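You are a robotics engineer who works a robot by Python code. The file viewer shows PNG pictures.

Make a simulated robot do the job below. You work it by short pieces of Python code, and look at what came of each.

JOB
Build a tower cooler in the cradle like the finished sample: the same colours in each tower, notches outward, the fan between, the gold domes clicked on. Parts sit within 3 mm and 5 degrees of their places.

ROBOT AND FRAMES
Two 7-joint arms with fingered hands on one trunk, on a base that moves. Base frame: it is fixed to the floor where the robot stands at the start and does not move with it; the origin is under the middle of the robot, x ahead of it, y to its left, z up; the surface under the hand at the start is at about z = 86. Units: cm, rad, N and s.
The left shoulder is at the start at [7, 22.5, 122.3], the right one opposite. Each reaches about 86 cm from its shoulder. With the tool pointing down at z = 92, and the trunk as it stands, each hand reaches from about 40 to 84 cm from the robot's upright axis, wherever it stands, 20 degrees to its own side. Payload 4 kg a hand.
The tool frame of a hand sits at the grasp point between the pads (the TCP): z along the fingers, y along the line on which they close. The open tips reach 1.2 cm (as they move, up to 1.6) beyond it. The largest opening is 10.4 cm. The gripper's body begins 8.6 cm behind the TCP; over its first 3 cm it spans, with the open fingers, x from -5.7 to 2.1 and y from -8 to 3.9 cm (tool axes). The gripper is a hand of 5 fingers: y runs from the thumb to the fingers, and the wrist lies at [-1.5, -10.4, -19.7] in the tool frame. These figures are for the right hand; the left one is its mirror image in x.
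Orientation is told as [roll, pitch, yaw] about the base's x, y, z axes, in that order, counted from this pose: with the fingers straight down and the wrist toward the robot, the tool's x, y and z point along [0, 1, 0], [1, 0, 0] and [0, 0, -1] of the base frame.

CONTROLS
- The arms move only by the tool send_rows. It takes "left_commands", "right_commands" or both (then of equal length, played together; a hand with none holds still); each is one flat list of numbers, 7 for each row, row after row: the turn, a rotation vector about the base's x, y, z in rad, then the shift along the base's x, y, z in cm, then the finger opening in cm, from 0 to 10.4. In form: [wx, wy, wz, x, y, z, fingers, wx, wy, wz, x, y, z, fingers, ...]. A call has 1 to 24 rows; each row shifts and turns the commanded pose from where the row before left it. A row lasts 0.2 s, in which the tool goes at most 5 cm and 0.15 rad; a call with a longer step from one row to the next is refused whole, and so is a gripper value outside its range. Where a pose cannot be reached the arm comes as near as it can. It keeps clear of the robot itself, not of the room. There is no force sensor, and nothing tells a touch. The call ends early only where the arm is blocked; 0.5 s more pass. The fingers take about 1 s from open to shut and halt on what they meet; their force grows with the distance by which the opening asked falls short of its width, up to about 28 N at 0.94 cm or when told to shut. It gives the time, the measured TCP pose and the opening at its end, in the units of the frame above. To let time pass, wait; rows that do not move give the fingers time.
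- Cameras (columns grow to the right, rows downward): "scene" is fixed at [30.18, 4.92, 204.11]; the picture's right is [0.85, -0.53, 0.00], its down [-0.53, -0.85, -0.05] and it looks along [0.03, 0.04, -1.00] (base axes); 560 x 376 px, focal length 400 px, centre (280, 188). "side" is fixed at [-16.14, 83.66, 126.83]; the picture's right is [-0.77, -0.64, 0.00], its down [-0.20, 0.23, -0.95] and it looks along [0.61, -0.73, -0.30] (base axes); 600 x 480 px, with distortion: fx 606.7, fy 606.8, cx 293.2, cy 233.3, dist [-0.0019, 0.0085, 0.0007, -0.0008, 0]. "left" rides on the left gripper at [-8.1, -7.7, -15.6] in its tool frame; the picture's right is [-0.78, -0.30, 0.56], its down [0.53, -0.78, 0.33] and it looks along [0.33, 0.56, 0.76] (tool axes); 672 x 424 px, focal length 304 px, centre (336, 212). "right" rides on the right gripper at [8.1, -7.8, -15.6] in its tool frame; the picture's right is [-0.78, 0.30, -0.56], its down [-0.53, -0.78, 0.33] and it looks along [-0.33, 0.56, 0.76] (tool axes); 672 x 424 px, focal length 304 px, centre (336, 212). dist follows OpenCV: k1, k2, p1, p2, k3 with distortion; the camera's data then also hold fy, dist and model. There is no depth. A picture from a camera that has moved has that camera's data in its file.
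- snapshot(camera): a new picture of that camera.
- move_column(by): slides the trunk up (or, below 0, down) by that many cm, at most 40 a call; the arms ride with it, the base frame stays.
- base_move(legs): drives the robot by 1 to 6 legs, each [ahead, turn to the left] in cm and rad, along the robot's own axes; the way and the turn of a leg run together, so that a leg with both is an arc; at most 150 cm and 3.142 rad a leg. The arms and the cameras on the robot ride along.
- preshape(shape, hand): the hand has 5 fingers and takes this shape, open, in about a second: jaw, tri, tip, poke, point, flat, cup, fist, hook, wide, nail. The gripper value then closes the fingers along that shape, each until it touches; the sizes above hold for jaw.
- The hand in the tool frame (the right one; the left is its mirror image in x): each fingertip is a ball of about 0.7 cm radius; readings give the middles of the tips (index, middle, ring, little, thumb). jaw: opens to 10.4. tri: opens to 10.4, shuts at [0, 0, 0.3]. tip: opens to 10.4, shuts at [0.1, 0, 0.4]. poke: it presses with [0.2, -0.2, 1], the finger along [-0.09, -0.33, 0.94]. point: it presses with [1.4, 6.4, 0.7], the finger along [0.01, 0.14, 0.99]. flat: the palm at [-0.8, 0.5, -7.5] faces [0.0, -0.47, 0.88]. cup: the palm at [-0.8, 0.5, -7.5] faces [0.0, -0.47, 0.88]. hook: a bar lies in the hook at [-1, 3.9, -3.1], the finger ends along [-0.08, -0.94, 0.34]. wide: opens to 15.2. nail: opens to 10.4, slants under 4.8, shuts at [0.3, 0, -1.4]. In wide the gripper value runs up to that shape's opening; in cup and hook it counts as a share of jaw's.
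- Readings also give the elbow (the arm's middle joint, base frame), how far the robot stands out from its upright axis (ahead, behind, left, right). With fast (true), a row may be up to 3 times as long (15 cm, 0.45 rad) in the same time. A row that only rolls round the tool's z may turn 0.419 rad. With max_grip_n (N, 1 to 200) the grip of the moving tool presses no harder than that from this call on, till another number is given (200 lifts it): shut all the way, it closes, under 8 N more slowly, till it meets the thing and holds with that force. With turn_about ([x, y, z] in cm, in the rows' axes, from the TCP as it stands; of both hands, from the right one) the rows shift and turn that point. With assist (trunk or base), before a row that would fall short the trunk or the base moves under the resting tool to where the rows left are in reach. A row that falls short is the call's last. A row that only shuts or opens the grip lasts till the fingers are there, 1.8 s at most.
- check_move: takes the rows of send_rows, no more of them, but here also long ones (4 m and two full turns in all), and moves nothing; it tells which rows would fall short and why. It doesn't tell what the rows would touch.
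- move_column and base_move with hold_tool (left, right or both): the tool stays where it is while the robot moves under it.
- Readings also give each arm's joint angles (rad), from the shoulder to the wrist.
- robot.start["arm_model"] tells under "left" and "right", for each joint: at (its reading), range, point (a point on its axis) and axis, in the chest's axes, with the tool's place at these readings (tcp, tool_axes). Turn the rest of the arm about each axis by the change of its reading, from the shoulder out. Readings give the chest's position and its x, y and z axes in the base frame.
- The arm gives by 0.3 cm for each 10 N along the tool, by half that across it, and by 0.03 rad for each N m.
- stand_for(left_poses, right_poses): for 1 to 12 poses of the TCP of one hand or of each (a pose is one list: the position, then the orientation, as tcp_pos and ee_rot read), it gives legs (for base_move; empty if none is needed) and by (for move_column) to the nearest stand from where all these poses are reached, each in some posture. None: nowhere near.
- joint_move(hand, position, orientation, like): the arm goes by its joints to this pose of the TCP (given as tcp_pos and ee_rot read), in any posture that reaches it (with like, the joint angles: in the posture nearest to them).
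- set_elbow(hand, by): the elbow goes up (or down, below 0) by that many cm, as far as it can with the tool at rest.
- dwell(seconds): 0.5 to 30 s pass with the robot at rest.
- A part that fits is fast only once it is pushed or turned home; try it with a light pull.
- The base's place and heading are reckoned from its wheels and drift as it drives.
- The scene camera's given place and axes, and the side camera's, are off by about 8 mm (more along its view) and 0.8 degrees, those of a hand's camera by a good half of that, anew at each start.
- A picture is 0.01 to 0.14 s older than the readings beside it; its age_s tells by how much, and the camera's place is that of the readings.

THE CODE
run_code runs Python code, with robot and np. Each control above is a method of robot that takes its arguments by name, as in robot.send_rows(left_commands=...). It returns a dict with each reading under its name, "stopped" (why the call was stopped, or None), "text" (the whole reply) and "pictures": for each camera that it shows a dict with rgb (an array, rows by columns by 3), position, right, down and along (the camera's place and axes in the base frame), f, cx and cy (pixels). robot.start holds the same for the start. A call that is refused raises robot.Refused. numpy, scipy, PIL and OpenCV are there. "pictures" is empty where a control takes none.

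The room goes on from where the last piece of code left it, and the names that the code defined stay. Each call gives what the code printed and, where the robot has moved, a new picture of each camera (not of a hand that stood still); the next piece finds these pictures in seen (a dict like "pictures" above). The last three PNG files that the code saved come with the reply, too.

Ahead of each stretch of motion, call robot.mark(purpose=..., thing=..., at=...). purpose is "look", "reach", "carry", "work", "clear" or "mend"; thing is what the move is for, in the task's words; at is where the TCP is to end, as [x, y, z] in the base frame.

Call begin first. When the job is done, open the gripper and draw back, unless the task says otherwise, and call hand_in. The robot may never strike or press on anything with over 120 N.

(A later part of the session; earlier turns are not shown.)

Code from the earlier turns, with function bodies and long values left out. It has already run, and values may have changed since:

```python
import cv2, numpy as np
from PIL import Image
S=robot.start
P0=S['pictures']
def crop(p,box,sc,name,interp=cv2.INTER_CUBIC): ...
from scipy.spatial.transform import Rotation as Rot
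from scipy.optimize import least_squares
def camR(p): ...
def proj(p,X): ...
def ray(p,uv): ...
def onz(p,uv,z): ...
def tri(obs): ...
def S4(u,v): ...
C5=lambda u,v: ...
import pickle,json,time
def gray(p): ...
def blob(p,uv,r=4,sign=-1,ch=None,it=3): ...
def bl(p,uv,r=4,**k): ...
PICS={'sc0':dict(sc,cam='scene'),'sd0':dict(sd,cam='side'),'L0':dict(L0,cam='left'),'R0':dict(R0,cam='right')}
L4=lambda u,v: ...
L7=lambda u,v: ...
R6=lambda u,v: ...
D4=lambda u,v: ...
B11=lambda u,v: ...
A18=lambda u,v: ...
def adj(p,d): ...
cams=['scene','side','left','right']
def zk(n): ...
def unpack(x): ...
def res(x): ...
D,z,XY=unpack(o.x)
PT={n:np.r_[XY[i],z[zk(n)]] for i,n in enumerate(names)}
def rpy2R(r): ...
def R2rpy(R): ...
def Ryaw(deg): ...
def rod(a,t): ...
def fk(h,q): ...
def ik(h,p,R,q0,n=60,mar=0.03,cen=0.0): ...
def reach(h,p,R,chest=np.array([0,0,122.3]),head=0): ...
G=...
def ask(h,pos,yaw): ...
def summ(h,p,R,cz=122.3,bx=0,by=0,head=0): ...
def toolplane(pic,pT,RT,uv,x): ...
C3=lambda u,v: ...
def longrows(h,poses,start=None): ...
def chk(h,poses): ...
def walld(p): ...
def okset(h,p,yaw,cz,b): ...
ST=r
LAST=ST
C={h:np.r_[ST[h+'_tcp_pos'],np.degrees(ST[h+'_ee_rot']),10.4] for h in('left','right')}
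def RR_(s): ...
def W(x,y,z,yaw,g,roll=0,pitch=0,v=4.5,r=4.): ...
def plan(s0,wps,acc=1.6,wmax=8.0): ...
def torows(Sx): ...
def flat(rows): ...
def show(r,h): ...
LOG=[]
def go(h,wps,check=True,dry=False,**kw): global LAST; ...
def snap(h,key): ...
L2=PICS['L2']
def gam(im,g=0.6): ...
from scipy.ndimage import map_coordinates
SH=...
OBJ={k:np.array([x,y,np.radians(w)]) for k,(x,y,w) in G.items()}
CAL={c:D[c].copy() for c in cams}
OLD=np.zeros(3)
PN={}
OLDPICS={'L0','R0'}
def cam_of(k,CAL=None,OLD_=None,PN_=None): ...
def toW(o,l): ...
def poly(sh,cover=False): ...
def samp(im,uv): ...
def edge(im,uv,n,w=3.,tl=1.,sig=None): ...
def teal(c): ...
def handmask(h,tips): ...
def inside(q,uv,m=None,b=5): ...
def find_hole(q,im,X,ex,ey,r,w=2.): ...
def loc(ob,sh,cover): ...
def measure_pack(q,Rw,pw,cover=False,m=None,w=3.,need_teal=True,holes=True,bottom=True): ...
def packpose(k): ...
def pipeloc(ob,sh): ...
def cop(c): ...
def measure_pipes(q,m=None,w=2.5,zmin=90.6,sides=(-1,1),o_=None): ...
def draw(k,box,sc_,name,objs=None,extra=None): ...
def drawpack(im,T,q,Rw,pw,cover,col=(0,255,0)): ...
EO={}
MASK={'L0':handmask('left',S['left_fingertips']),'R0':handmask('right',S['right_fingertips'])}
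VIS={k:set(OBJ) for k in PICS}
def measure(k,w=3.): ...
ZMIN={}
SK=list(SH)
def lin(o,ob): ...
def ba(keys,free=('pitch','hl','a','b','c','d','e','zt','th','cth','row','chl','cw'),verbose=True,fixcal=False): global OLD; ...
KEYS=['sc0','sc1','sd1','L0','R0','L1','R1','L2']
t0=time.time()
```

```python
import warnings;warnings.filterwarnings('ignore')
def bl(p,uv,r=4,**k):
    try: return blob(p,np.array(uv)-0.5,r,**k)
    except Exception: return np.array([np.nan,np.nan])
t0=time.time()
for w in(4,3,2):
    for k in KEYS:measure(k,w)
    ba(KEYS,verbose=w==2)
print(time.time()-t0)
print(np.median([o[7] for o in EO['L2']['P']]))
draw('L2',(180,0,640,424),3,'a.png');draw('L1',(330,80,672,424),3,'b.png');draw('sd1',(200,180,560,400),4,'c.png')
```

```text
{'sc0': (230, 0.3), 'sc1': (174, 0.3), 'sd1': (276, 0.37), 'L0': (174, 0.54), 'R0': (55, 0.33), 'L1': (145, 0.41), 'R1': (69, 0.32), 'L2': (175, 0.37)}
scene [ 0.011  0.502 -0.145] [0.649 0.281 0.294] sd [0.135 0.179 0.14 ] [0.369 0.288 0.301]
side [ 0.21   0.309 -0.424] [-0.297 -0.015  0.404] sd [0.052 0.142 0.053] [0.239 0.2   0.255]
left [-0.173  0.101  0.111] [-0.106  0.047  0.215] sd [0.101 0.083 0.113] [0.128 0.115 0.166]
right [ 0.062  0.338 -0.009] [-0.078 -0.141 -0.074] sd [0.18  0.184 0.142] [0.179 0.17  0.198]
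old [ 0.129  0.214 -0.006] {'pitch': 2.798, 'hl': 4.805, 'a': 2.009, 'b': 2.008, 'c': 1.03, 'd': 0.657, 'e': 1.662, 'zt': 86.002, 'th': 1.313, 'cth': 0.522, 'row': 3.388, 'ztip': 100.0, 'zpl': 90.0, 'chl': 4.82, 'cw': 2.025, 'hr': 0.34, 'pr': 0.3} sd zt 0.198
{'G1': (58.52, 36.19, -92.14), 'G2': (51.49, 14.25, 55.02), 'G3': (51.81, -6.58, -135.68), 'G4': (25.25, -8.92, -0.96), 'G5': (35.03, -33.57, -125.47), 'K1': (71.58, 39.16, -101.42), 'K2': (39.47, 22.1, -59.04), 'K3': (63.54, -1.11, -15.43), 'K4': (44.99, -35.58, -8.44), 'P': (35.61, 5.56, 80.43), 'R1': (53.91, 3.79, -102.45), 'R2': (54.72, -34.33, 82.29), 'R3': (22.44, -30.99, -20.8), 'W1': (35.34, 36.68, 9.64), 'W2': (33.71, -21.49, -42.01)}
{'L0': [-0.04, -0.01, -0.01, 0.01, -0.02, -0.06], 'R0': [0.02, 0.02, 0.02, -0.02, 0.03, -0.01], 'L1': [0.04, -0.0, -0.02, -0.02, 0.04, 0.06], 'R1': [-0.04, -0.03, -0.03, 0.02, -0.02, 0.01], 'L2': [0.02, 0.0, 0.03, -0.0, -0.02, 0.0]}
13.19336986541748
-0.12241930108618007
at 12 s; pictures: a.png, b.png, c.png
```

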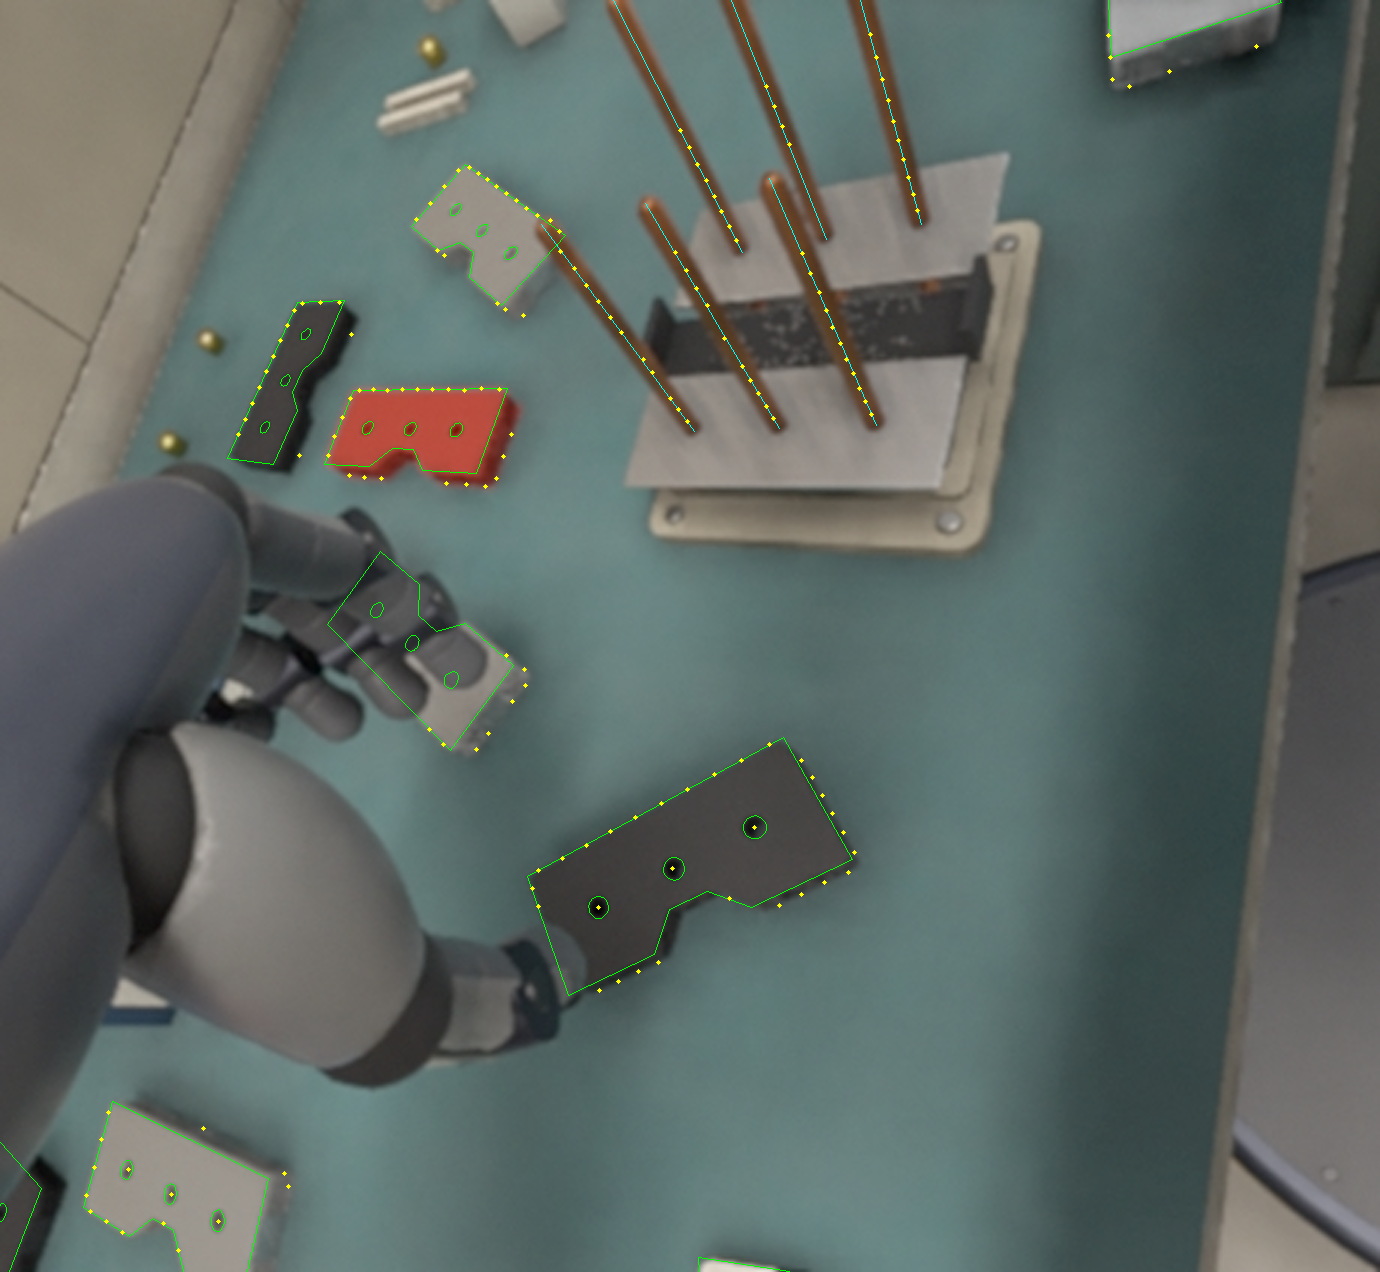

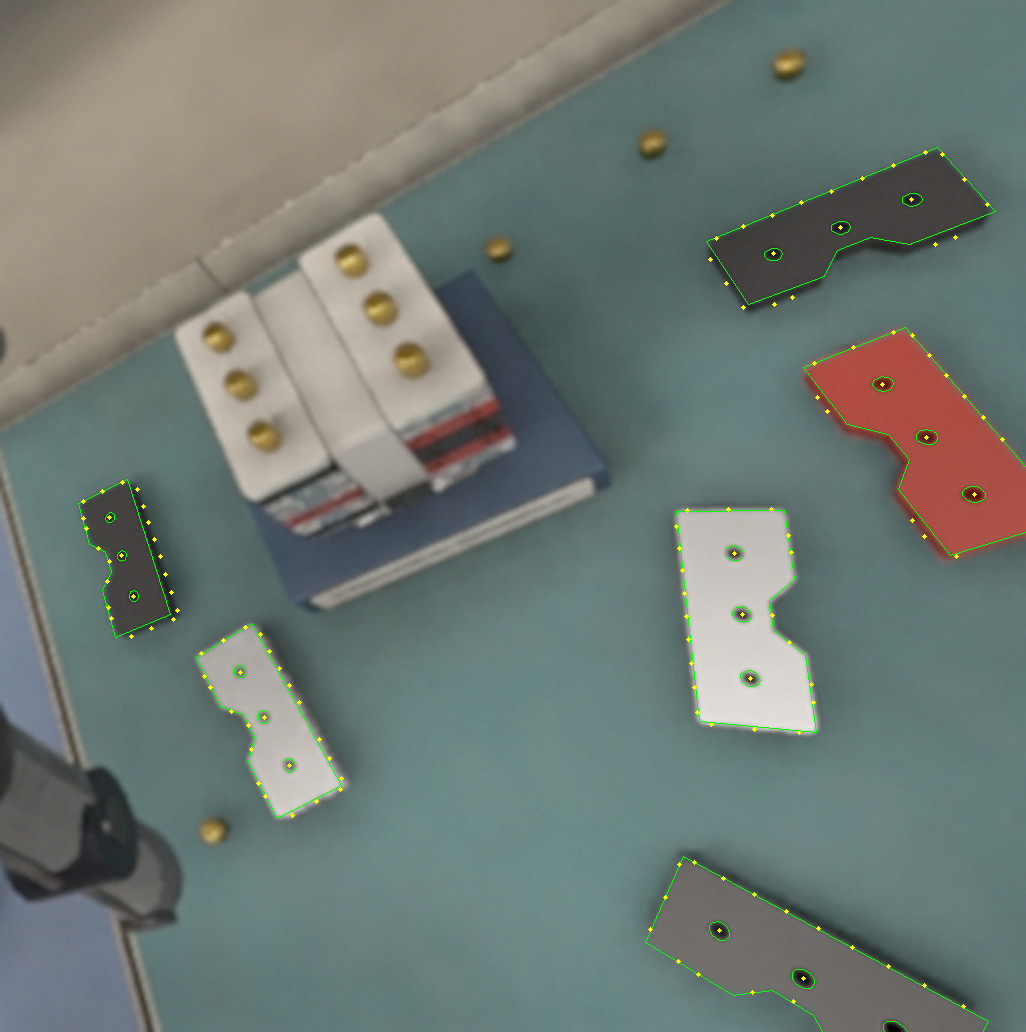

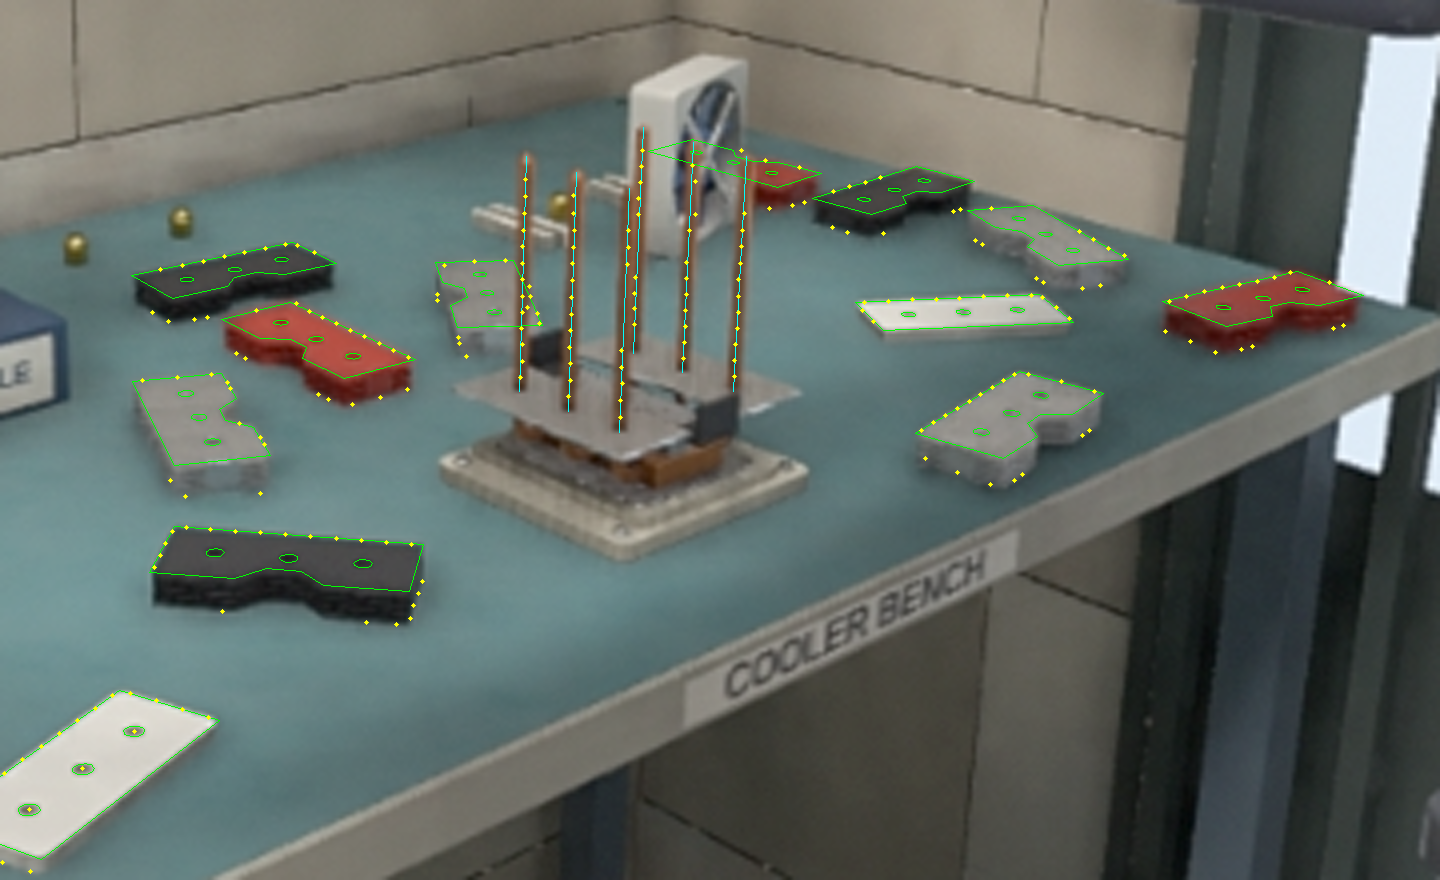

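```python
# nominal mount (camera in tool frame) from the pictures so far
def mount(k):
    p=PICS[k];RT=rpy2R(p['rot']);return RT.T@(p['position']-p['tcp']),RT.T@camR(p)
for k,h,r in(('L0','left',S),('R0','right',S),('L1','left',ST),('R1','right',ST)): PICS[k].update(tcp=np.array(r[h+'_tcp_pos']),rot=np.array(r[h+'_ee_rot']))
for k in('L0','L1','L2','R0','R1'): print(k,mount(k)[0],mount(k)[1].T.ravel())
def toolcam(k,cal=True):
    t,R=MNT[PICS[k]['cam']];p=dict(PICS[k],position=t,right=R[:,0],down=R[:,1],along=R[:,2]);return adj(p,CAL[p['cam']]) if cal else p
def avgm(ks):
    m=[mount(k) for k in ks];return np.mean([a for a,b in m],0),Rot.from_matrix([b for a,b in m]).mean().as_matrix()
MNT={'left':avgm(['L0','L1','L2']),'right':avgm(['R0','R1'])}
def drawtips(k,tips,box,sc_,name):
    q=toolcam(k);x0,y0,x1,y1=box;im=cv2.resize(gam(q['rgb'][y0:y1,x0:x1],.6),None,fx=sc_,fy=sc_,interpolation=cv2.INTER_CUBIC)
    for t in np.array(tips):
        uv=proj(q,t)[0];r=.7*304/((t-q['position'])@q['along']);cv2.circle(im,tuple(int(v) for v in(uv-[x0,y0])*sc_),int(r*sc_),(0,255,0),1)
    Image.fromarray(im).save(name)
drawtips('L2',LAST['left_fingertips'],(240,150,400,370),6,'a.png')
drawtips('R1',LAST['right_fingertips'],(260,160,440,410),5,'b.png')
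drawtips('L1',ST['left_fingertips'],(232,160,412,410),5,'c.png')
```

```text
L0 [ -8.028  -7.718 -15.732] [-0.776 -0.294  0.557  0.533 -0.778  0.332  0.336  0.555  0.761]
L1 [ -8.098  -7.735 -15.594] [-0.777 -0.294  0.556  0.532 -0.778  0.333  0.335  0.555  0.761]
L2 [ -8.113  -7.825 -15.63 ] [-0.774 -0.296  0.559  0.536 -0.777  0.33   0.337  0.556  0.76 ]
R0 [  8.115  -7.75  -15.428] [-0.776  0.296 -0.556 -0.535 -0.777  0.333 -0.334  0.556  0.762]
R1 [  8.209  -7.783 -15.458] [-0.777  0.297 -0.556 -0.535 -0.776  0.333 -0.333  0.556  0.762]
at 12 s; pictures: a.png, b.png, c.png
```

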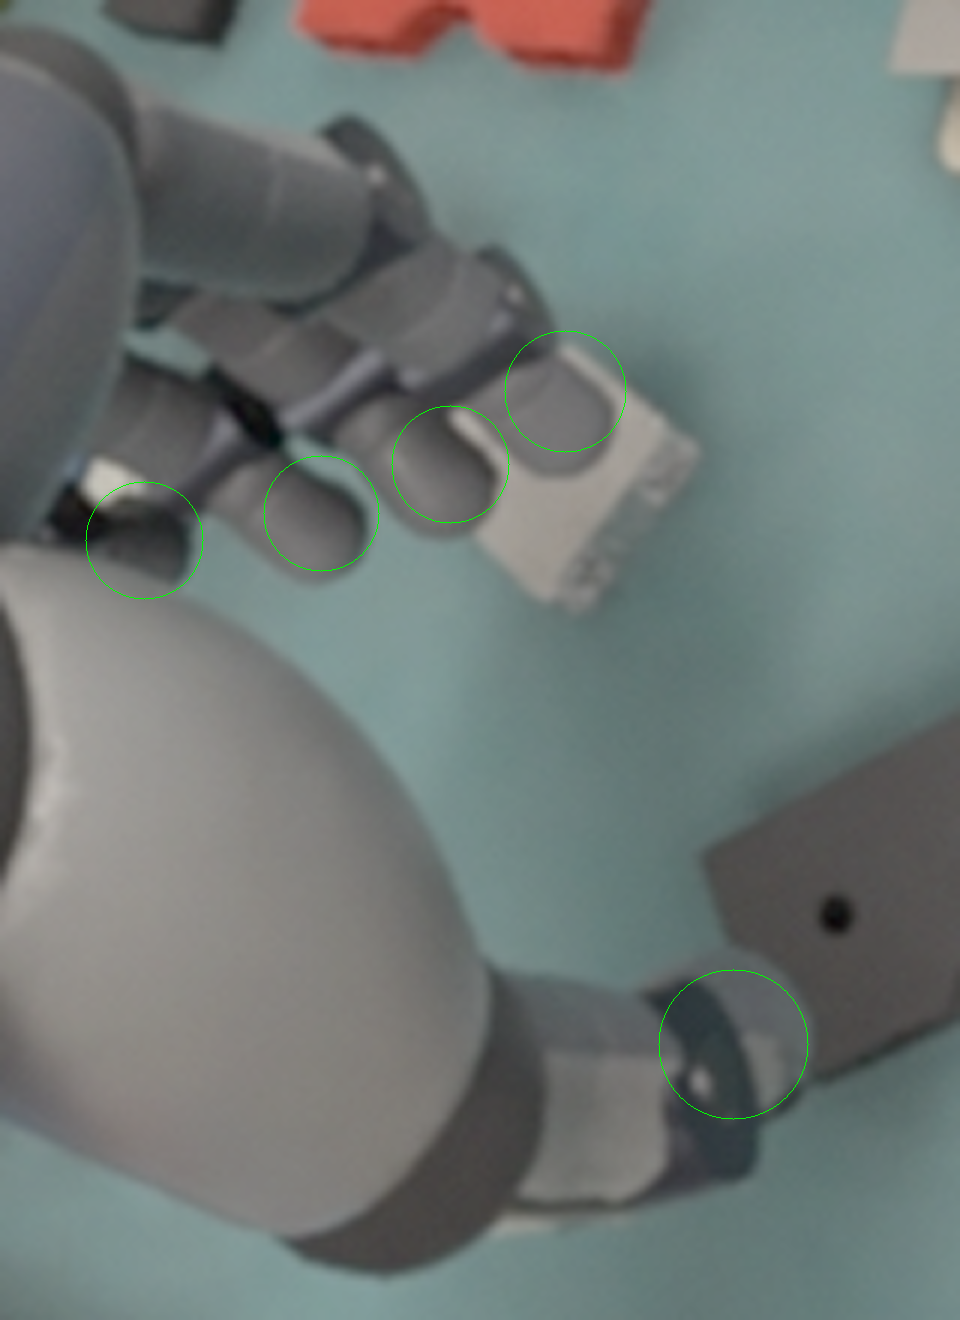

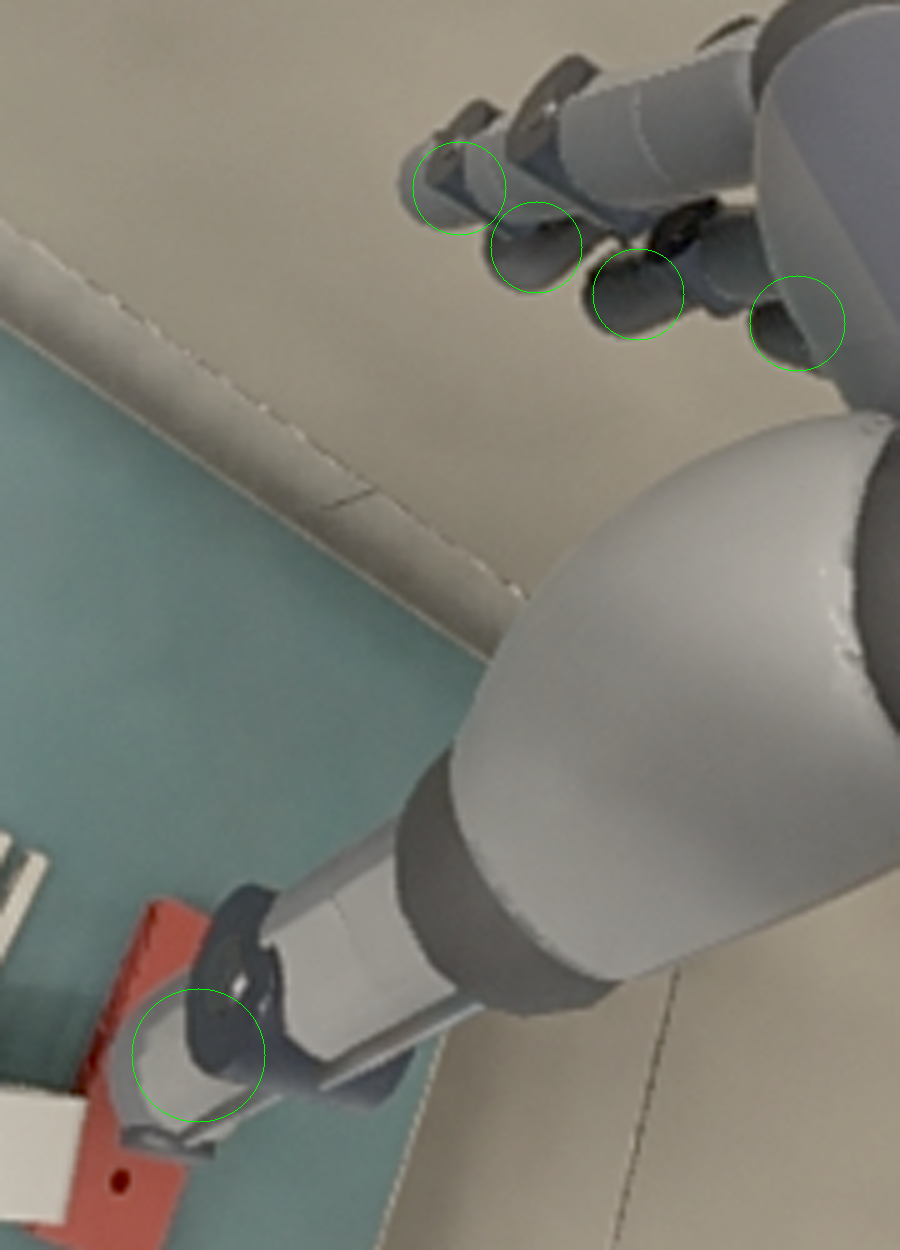

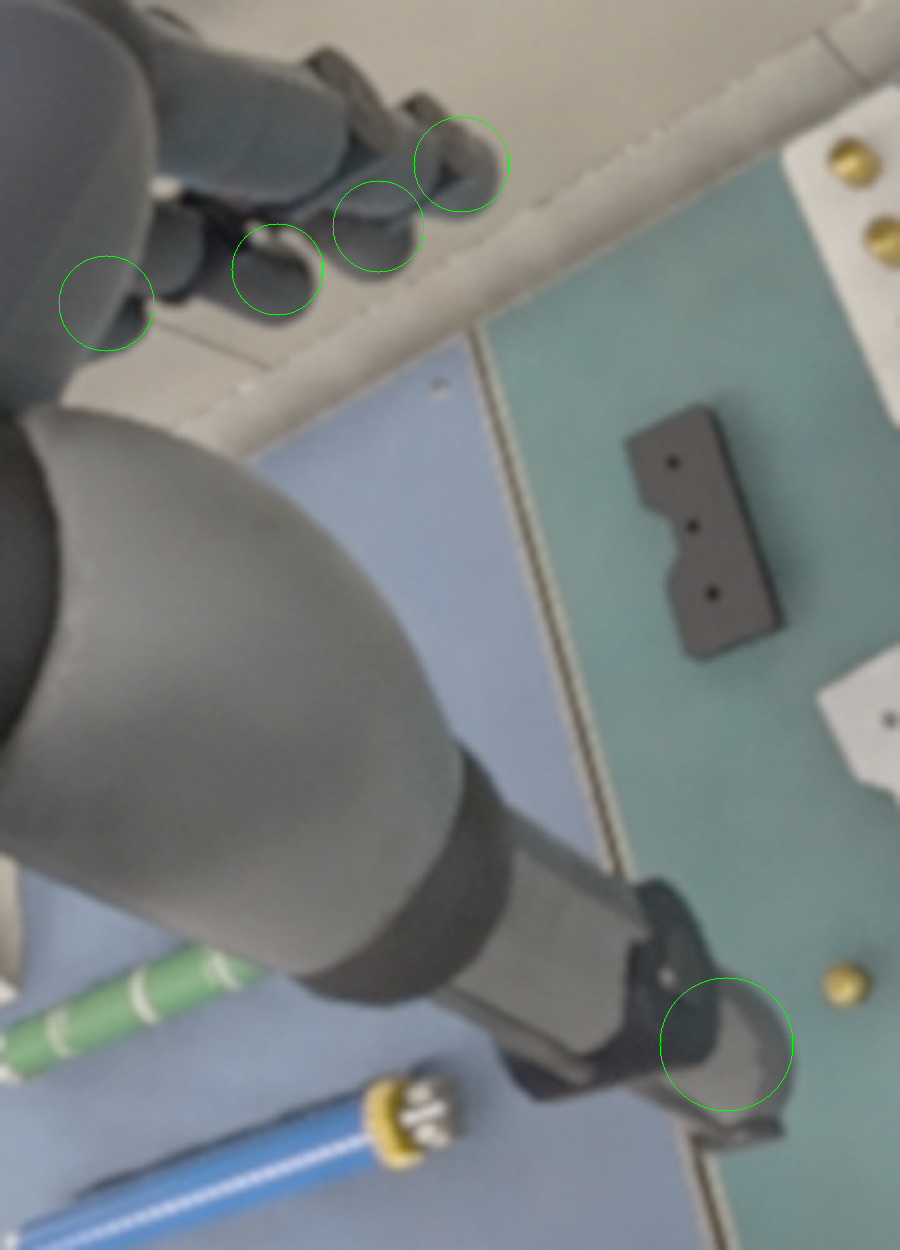

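```python
def grasp_xy(k,off=0.5,lat=0.):
    o=OBJ[k];return toW(o,[off,lat,0])[0][:2],np.degrees(o[2])
xy,yw=grasp_xy('K2')
robot.mark(purpose='reach',thing='black fin pack',at=[*map(float,xy),87.35])
r=go('left',[W(*xy,90.5,yw,6.0,v=3.5,r=1.5),W(*xy,87.35,yw,6.0,v=1.5)]);print(r['left_fingertips'])
def addpic(h,key,vis=None,zmin=None):
    snap(h,key);MASK[key]=handmask(h,LAST[h+'_fingertips']);VIS[key]=set(ONTABLE)|{'P'} if vis is None else set(vis)
    ZMIN[key]=zmin or ZM
ONTABLE=set(G);ZM=90.6
addpic('left','L3');KEYS.append('L3')
for w in(4,2): measure('L3',w);ba(KEYS,verbose=w==2)
draw('L3',(200,0,672,424),3,'a.png')
```

```text
t 13.5 stop None left tcp [39.79, 21.77, 87.35] [  0.11   0.   -58.84] w 6.12 elbow [24.43, 59.82, 112.96] wall 105.2 chest 131.05 err [0.06 0.1  0.  ]
[[-0.69, 3.72, 0.36], [1.06, 3.76, 0.39], [2.76, 3.81, 0.02], [4.22, 3.92, -1.17], [-0.04, -3.74, 0.3]]
{'sc0': (230, 0.29), 'sc1': (174, 0.3), 'sd1': (276, 0.36), 'L0': (174, 0.54), 'R0': (55, 0.33), 'L1': (145, 0.45), 'R1': (69, 0.3), 'L2': (175, 0.36), 'L3': (97, 0.39)}
scene [ 0.017  0.508 -0.146] [0.661 0.328 0.153] sd [0.134 0.178 0.14 ] [0.368 0.285 0.27 ]
side [ 0.208  0.302 -0.424] [-0.277  0.004  0.278] sd [0.052 0.142 0.053] [0.236 0.197 0.216]
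left [-0.162  0.103  0.106] [-0.099  0.01   0.184] sd [0.095 0.075 0.111] [0.124 0.108 0.161]
right [ 0.069  0.368 -0.01 ] [-0.017 -0.126 -0.049] sd [0.179 0.182 0.141] [0.172 0.168 0.196]
old [ 0.126  0.183 -0.006] {'pitch': 2.803, 'hl': 4.813, 'a': 2.01, 'b': 2.009, 'c': 1.031, 'd': 0.663, 'e': 1.668, 'zt': 85.945, 'th': 1.316, 'cth': 0.522, 'row': 3.389, 'ztip': 100.0, 'zpl': 90.0, 'chl': 4.829, 'cw': 2.029, 'hr': 0.34, 'pr': 0.3} sd zt 0.192
{'G1': (58.56, 36.18, -92.11), 'G2': (51.52, 14.2, 55.04), 'G3': (51.84, -6.66, -135.67), 'G4': (25.24, -9.02, -0.94), 'G5': (35.05, -33.7, -125.45), 'K1': (71.64, 39.16, -101.4), 'K2': (39.48, 22.06, -59.0), 'K3': (63.59, -1.18, -15.44), 'K4': (45.02, -35.71, -8.42), 'P': (35.61, 5.49, 80.4), 'R1': (53.95, 3.71, -102.47), 'R2': (54.77, -34.46, 82.29), 'R3': (22.43, -31.12, -20.79), 'W1': (35.33, 36.66, 9.65), 'W2': (33.72, -21.6, -42.0)}
{'L0': [-0.04, -0.0, -0.01, 0.02, -0.02, -0.07], 'R0': [0.02, 0.02, 0.02, -0.03, 0.03, -0.01], 'L1': [0.04, -0.0, -0.01, -0.02, 0.04, 0.06], 'R1': [-0.04, -0.03, -0.03, 0.03, -0.03, 0.01], 'L2': [0.03, 0.0, 0.05, 0.01, -0.03, -0.03], 'L3': [-0.02, 0.0, -0.03, -0.02, 0.02, 0.04]}
at 14 s; pictures: scene, left, side, a.png
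```

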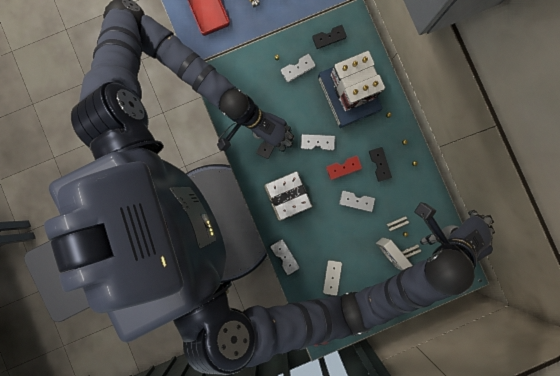

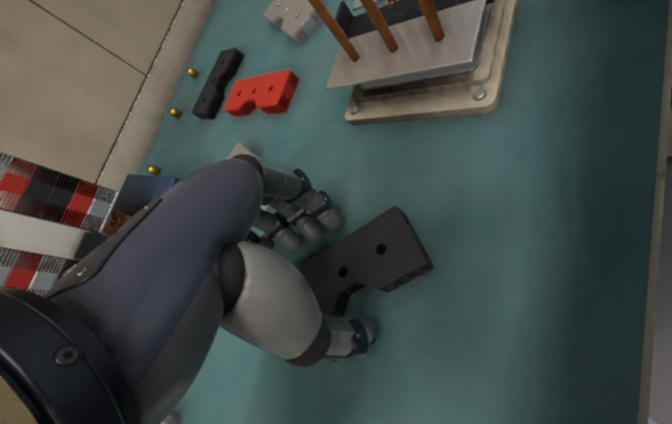

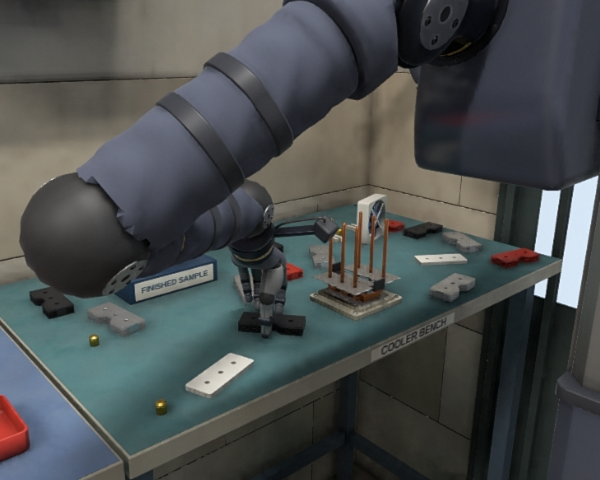

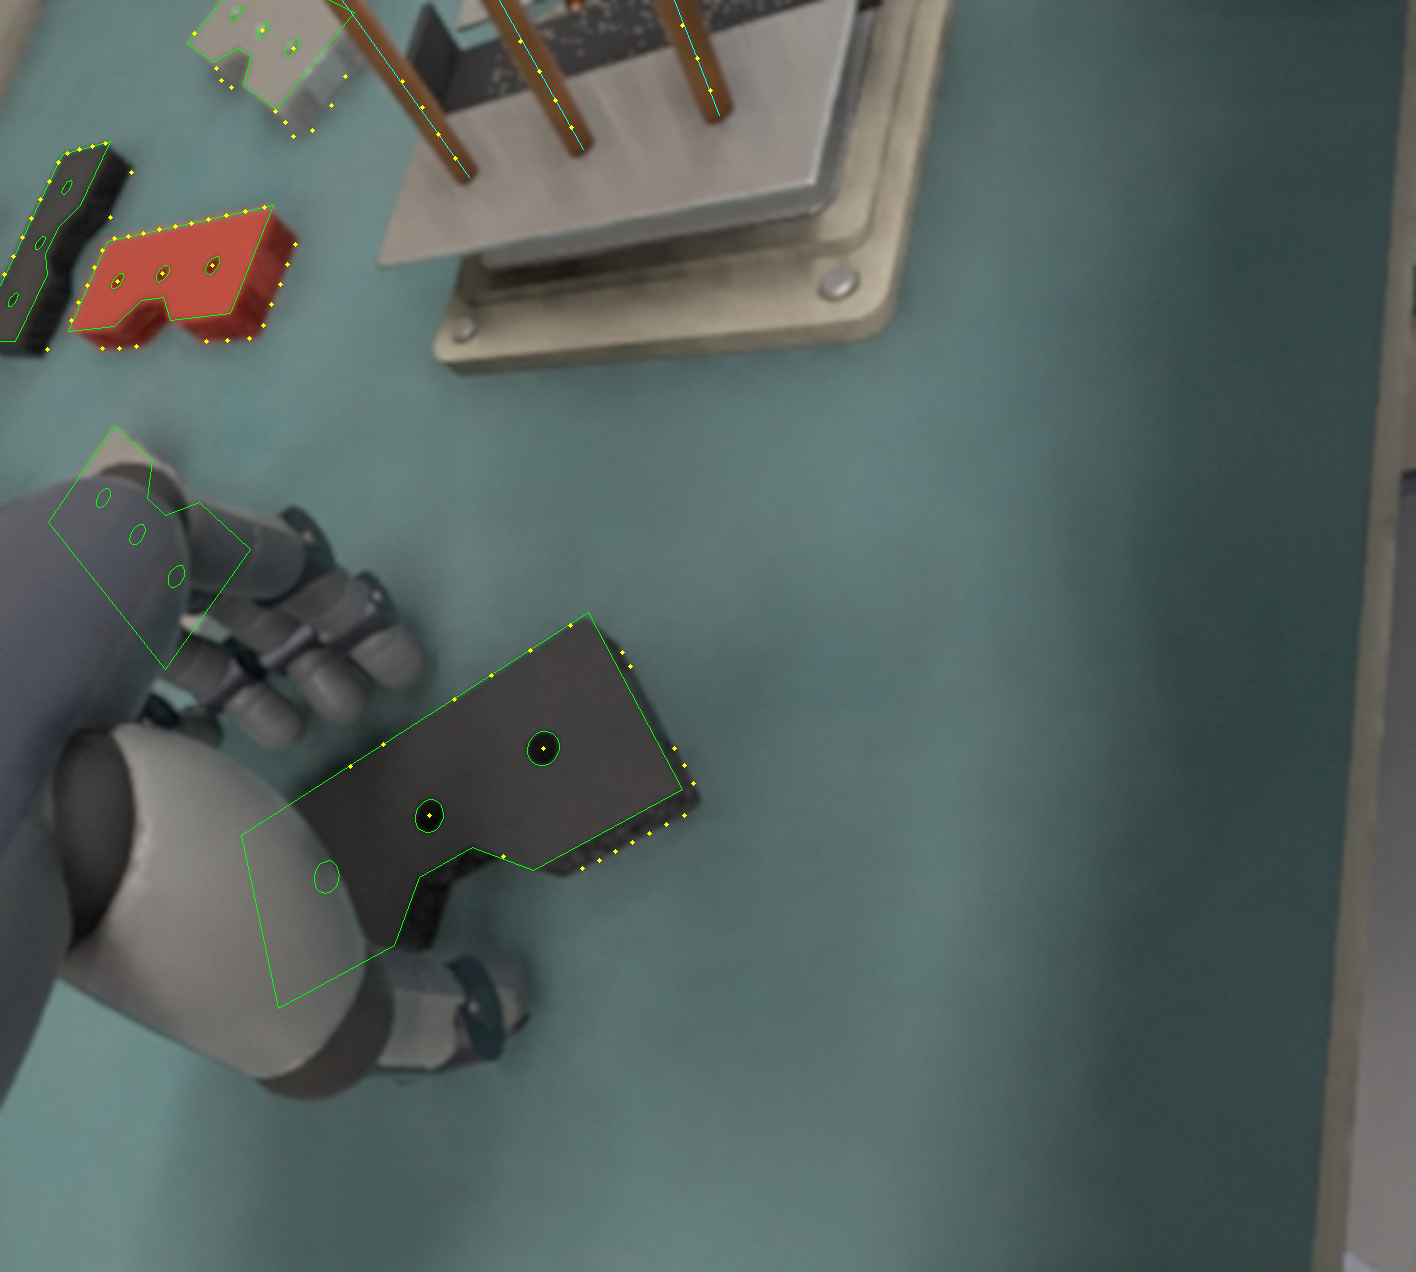

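```python
def grip(h,g,n=None,dz=0.,extra=0):
    global LAST
    rows=([[0,0,0,0,0,dz,C[h][6]]] if dz else [])+[[0,0,0,0,0,0,g]]*(1+extra)
    kw={} if n is None else dict(max_grip_n=n)
    r=robot.send_rows(**{h+'_commands':flat(rows)},**kw);LAST=r;C[h][6]=g;C[h][2]+=dz;show(r,h);print('  tips',r[h+'_fingertips']);LOG.append((h,C[h].copy(),r));return r
r=grip('left',2.0,15,dz=-0.18)
ONTABLE.discard('K2');addpic('left','L4')
crop(gam(PICS['L4']['rgb']),(200,140,480,390),5,'a.png')
```

```text
t 15.2 stop None left tcp [39.79, 21.62, 87.28] [  0.11  -0.11 -58.73] w 2.39 elbow [24.3, 60.01, 112.89] wall 105.4 chest 131.05 err [ 0.06 -0.05  0.11]
  tips [[-0.59, 1.86, 0.4], [1.11, 1.9, 0.42], [2.76, 1.68, 0.14], [4.26, 1.57, -1.16], [-0.09, -2.09, 0.35]]
at 15 s; pictures: scene, left, side, a.png
```

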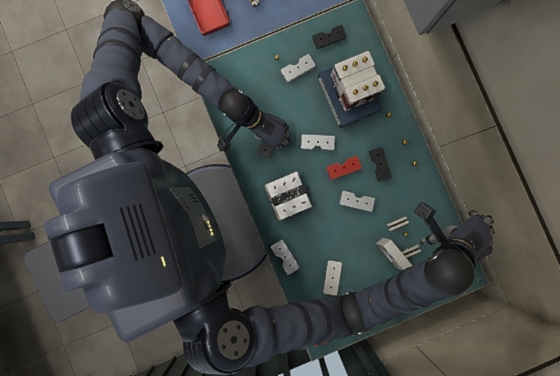

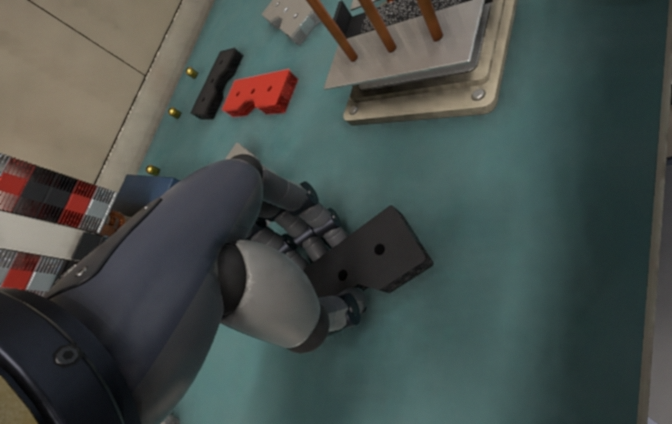

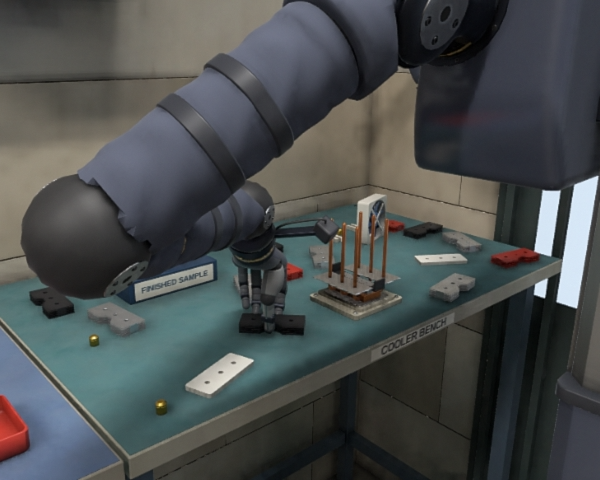

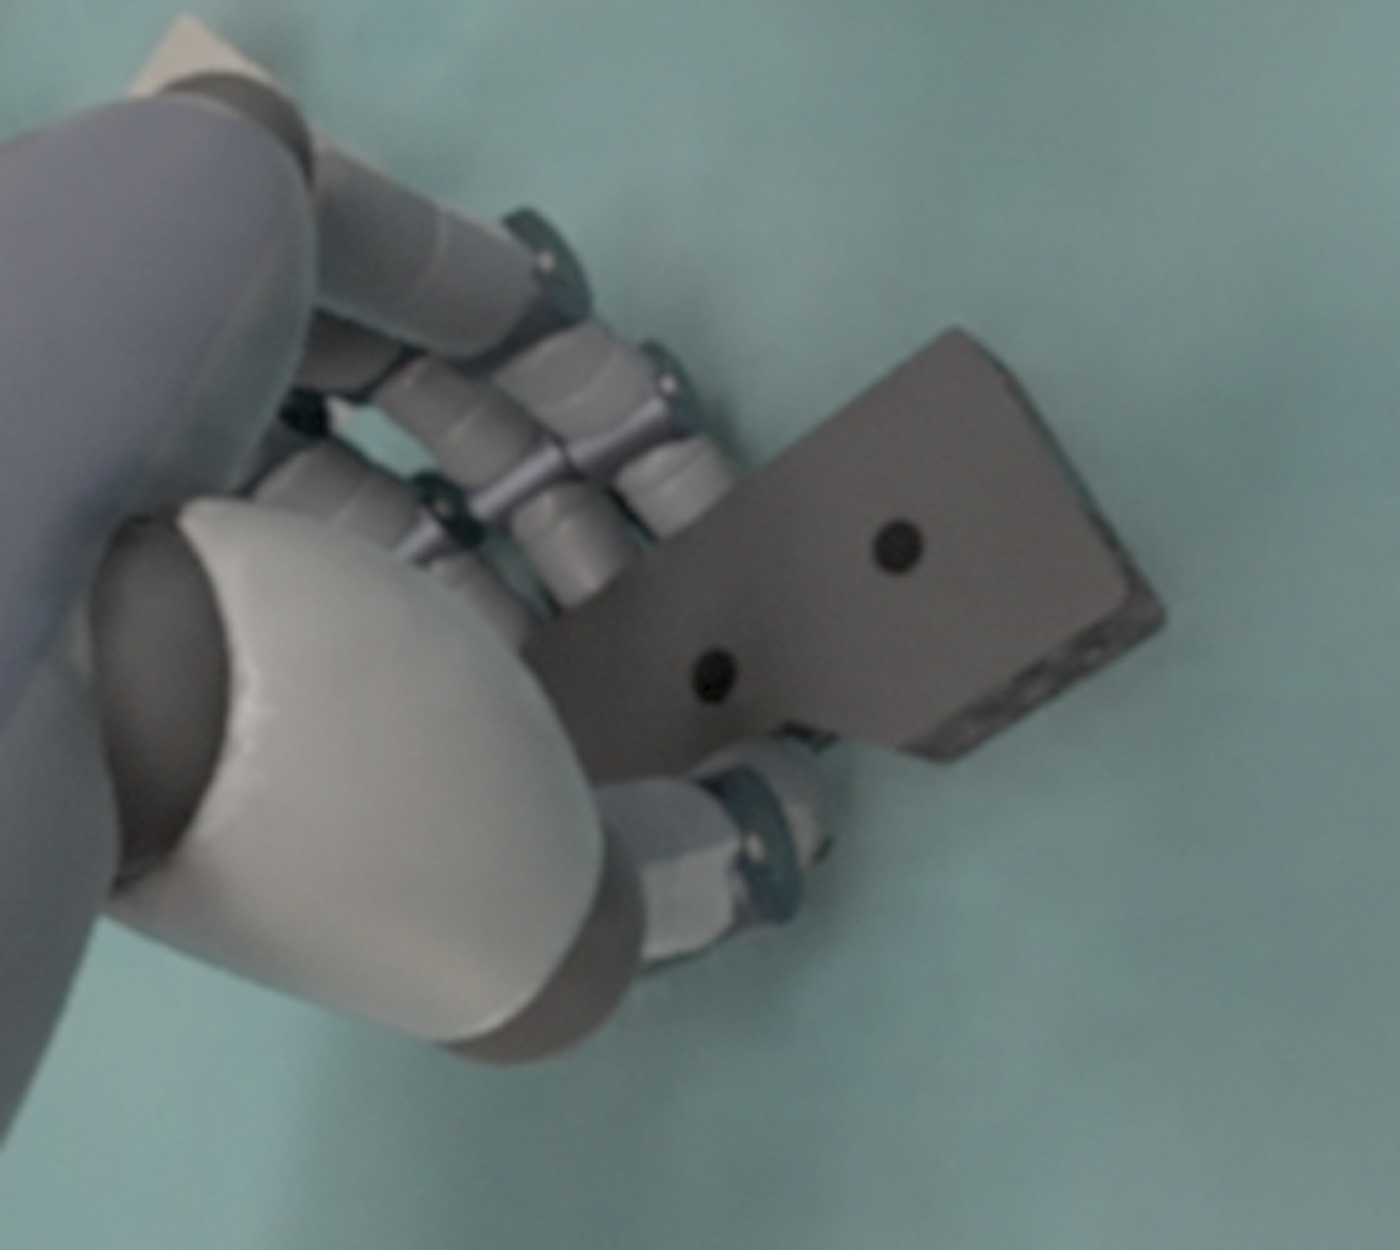

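```python
def avgm2(h):
    return avgm([k for k in PICS if PICS[k]['cam']==h and 'tcp' in PICS[k]])
MNT={h:avgm2(h) for h in C};print(MNT['left'][0])
MNT['left']=(np.array([-8.1,-7.76,-15.6]),MNT['left'][1]);MNT['right']=(np.array([8.1,-7.76,-15.58]),MNT['right'][1])
def tool_of(k):
    q=cam_of(k);c=toolcam(k);RT=camR(q)@camR(c).T;return RT,q['position']-RT@c['position']
def measure_held(q,Rw,pw,cover,m,w):
    im=q['rgb'].astype(float);out=[];P_=poly(SH,cover);cl=Rw.T@(q['position']-pw)
    for i in range(len(P_)):
        A,B=P_[i],P_[(i+1)%len(P_)];L=np.linalg.norm(B-A);nrm=np.array([B[1]-A[1],A[0]-B[0]])/L
        face=(cl[:2]-A)@nrm>0
        for lev in((1,0) if face else(1,)):
            if lev==0 and not cover and i in(3,4,5):continue
            for t in np.linspace(.45/L,1-.45/L,max(2,int(L/.35))):
                ob=('e',i,t,lev);X=pw+Rw@loc(ob,SH,cover);uv=proj(q,X)[0]
                if not inside(q,uv,m):continue
                tt=proj(q,X+Rw@np.r_[(B-A)/L*.1,0])[0]-uv;n=np.array([tt[1],-tt[0]]);n/=np.linalg.norm(n)
                n*=np.sign(n@(proj(q,X+Rw@np.r_[nrm*.1,0])[0]-uv));ww=w
                if face: ww=min(w,.5*abs((proj(q,pw+Rw@loc(('e',i,t,1-lev),SH,cover))[0]-uv)@n))
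                if ww<.8:continue
                o=edge(im,uv,n,ww,2.)
                if o and o[1]>3: out.append(ob+(uv+o[0]*n,n,.7 if face else .35))
    for i in(-1,0,1):
        ob=('h',i,0,1);X=pw+Rw@loc(ob,SH,cover);uv=proj(q,X)[0]
        if not inside(q,uv,m,7):continue
        o=find_hole(q,im,X,Rw[:,0],Rw[:,1],SH['hr'],min(w,4))
        if o and o[2]<.45: out+=[ob+(o[0],np.array(n),.12,o[1]) for n in([1.,0],[0,1.])]
    return out
HELD={}
def fit_held(k,R0_,p0_,cover=False,ws=(6,4,2.5,2),sz=.08,st=1.2,name='a.png',box=None,sc_=5):
    q=toolcam(k);x=np.zeros(6);h=PICS[k]['cam']
    T=lambda x:(Rot.from_rotvec(x[:3]).as_matrix()@R0_,p0_+x[3:])
    for w in ws:
        ob=measure_held(q,*T(x),cover,MASK[k],w);Lc=np.array([loc(o,SH,cover) for o in ob]);uv,n,sg=[np.array([o[j] for o in ob]) for j in(4,5,6)]
        def rr(x): R_,p_=T(x);return((proj(q,p_+Lc@R_.T)-uv)*n).sum(1)/sg
        for it in range(3):
            wt=1/np.sqrt(1+(rr(x)/(w*.6 if it else w*2))**2)
            x=least_squares(lambda x:np.r_[rr(x)*wt*.7,x/np.r_[np.radians([st,st,6]),.4,.4,sz]],x).x
    R_,p_=T(x);HELD[h]=(R_,p_,cover)
    print('  held: n',len(ob),'holes',sum(o[0]=='h' for o in ob)//2,'res %.2f'%np.median(np.abs(rr(x))),'pos',p_,'rot change',np.degrees(x[:3]).round(2),'up',R_[:,2],'u',R_[:,0],'hole dr',[round(o[7],2) for o in ob if o[0]=='h'][::2])
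    if name:
        x0,y0,x1,y1=box or((220,150,480,380) if h=='left' else(192,150,452,380));im=cv2.resize(gam(q['rgb'][y0:y1,x0:x1],.7),None,fx=sc_,fy=sc_,interpolation=cv2.INTER_CUBIC)
        Tt=lambda uv:((np.array(uv)-[x0,y0])*sc_).astype(np.int32);drawpack(im,Tt,q,R_,p_,cover)
        for o in ob: cv2.circle(im,tuple(int(v) for v in Tt(o[4])),2,(255,255,0),-1)
        Image.fromarray(im).save(name)
    return R_,p_
def refine_cam(k,ws=(4,2),sp=.12,sr=.0015):
    PN[k]=PN.get(k,np.zeros(6))
    for w in ws:
        measure(k,w);r=[(toW(OBJ[o],lin(o,ob)[0])[0],)+tuple(ob[4:7]) for o,v in EO[k].items() for ob in v]
        X,uv,n,sg=[np.array(c) for c in zip(*r)]
        rr=lambda d:((proj(cam_of(k,PN_={k:d}),X)-uv)*n).sum(1)/sg
        for it in range(3):
            wt=.7/np.sqrt(1+(rr(PN[k])/(w*.7 if it else w*2))**2)
            PN[k]=least_squares(lambda d:np.r_[rr(d)*wt,d[:3]/sr,d[3:]/sp],PN[k]).x
    RT,pT=tool_of(k);h=PICS[k]['cam']
    print('  cam',{o:len(v) for o,v in EO[k].items()},'res %.2f'%np.median(np.abs(rr(PN[k]))),'PN',np.degrees(PN[k][:3]).round(2),PN[k][3:].round(2),'tool-cmd',(pT-PICS[k]['cmd'][:3]).round(2),np.degrees(Rot.from_matrix(RT@RR_(PICS[k]['cmd']).T).as_rotvec()).round(2))
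    return RT,pT
RT,pT=refine_cam('L4');Rw,pw=packpose('K2')
fit_held('L4',RT.T@rod([0,0,1.],np.radians(4))@Rw,RT.T@(pw-pT),sz=.05,st=.7);print(RT.T@(pw-pT))
```

```text
[ -8.085  -7.78  -15.655]
  cam {'G3': 13, 'R1': 32, 'P': 10, 'K3': 19} res 0.49 PN [-0.01  0.03 -0.04] [-0.02  0.05 -0.1 ] tool-cmd [-0.01  0.06  0.11] [ 0.03 -0.1   0.18]
  held: n 49 holes 2 res 0.21 pos [-0.061 -0.59   1.323] rot change [ 0.49  0.26 -0.33] up [-0.003  0.009 -1.   ] u [0.073 0.997 0.009] hole dr [np.float64(-0.23), np.float64(-0.15)]
[-0.037 -0.408  1.33 ]
at 15 s; pictures: a.png
```

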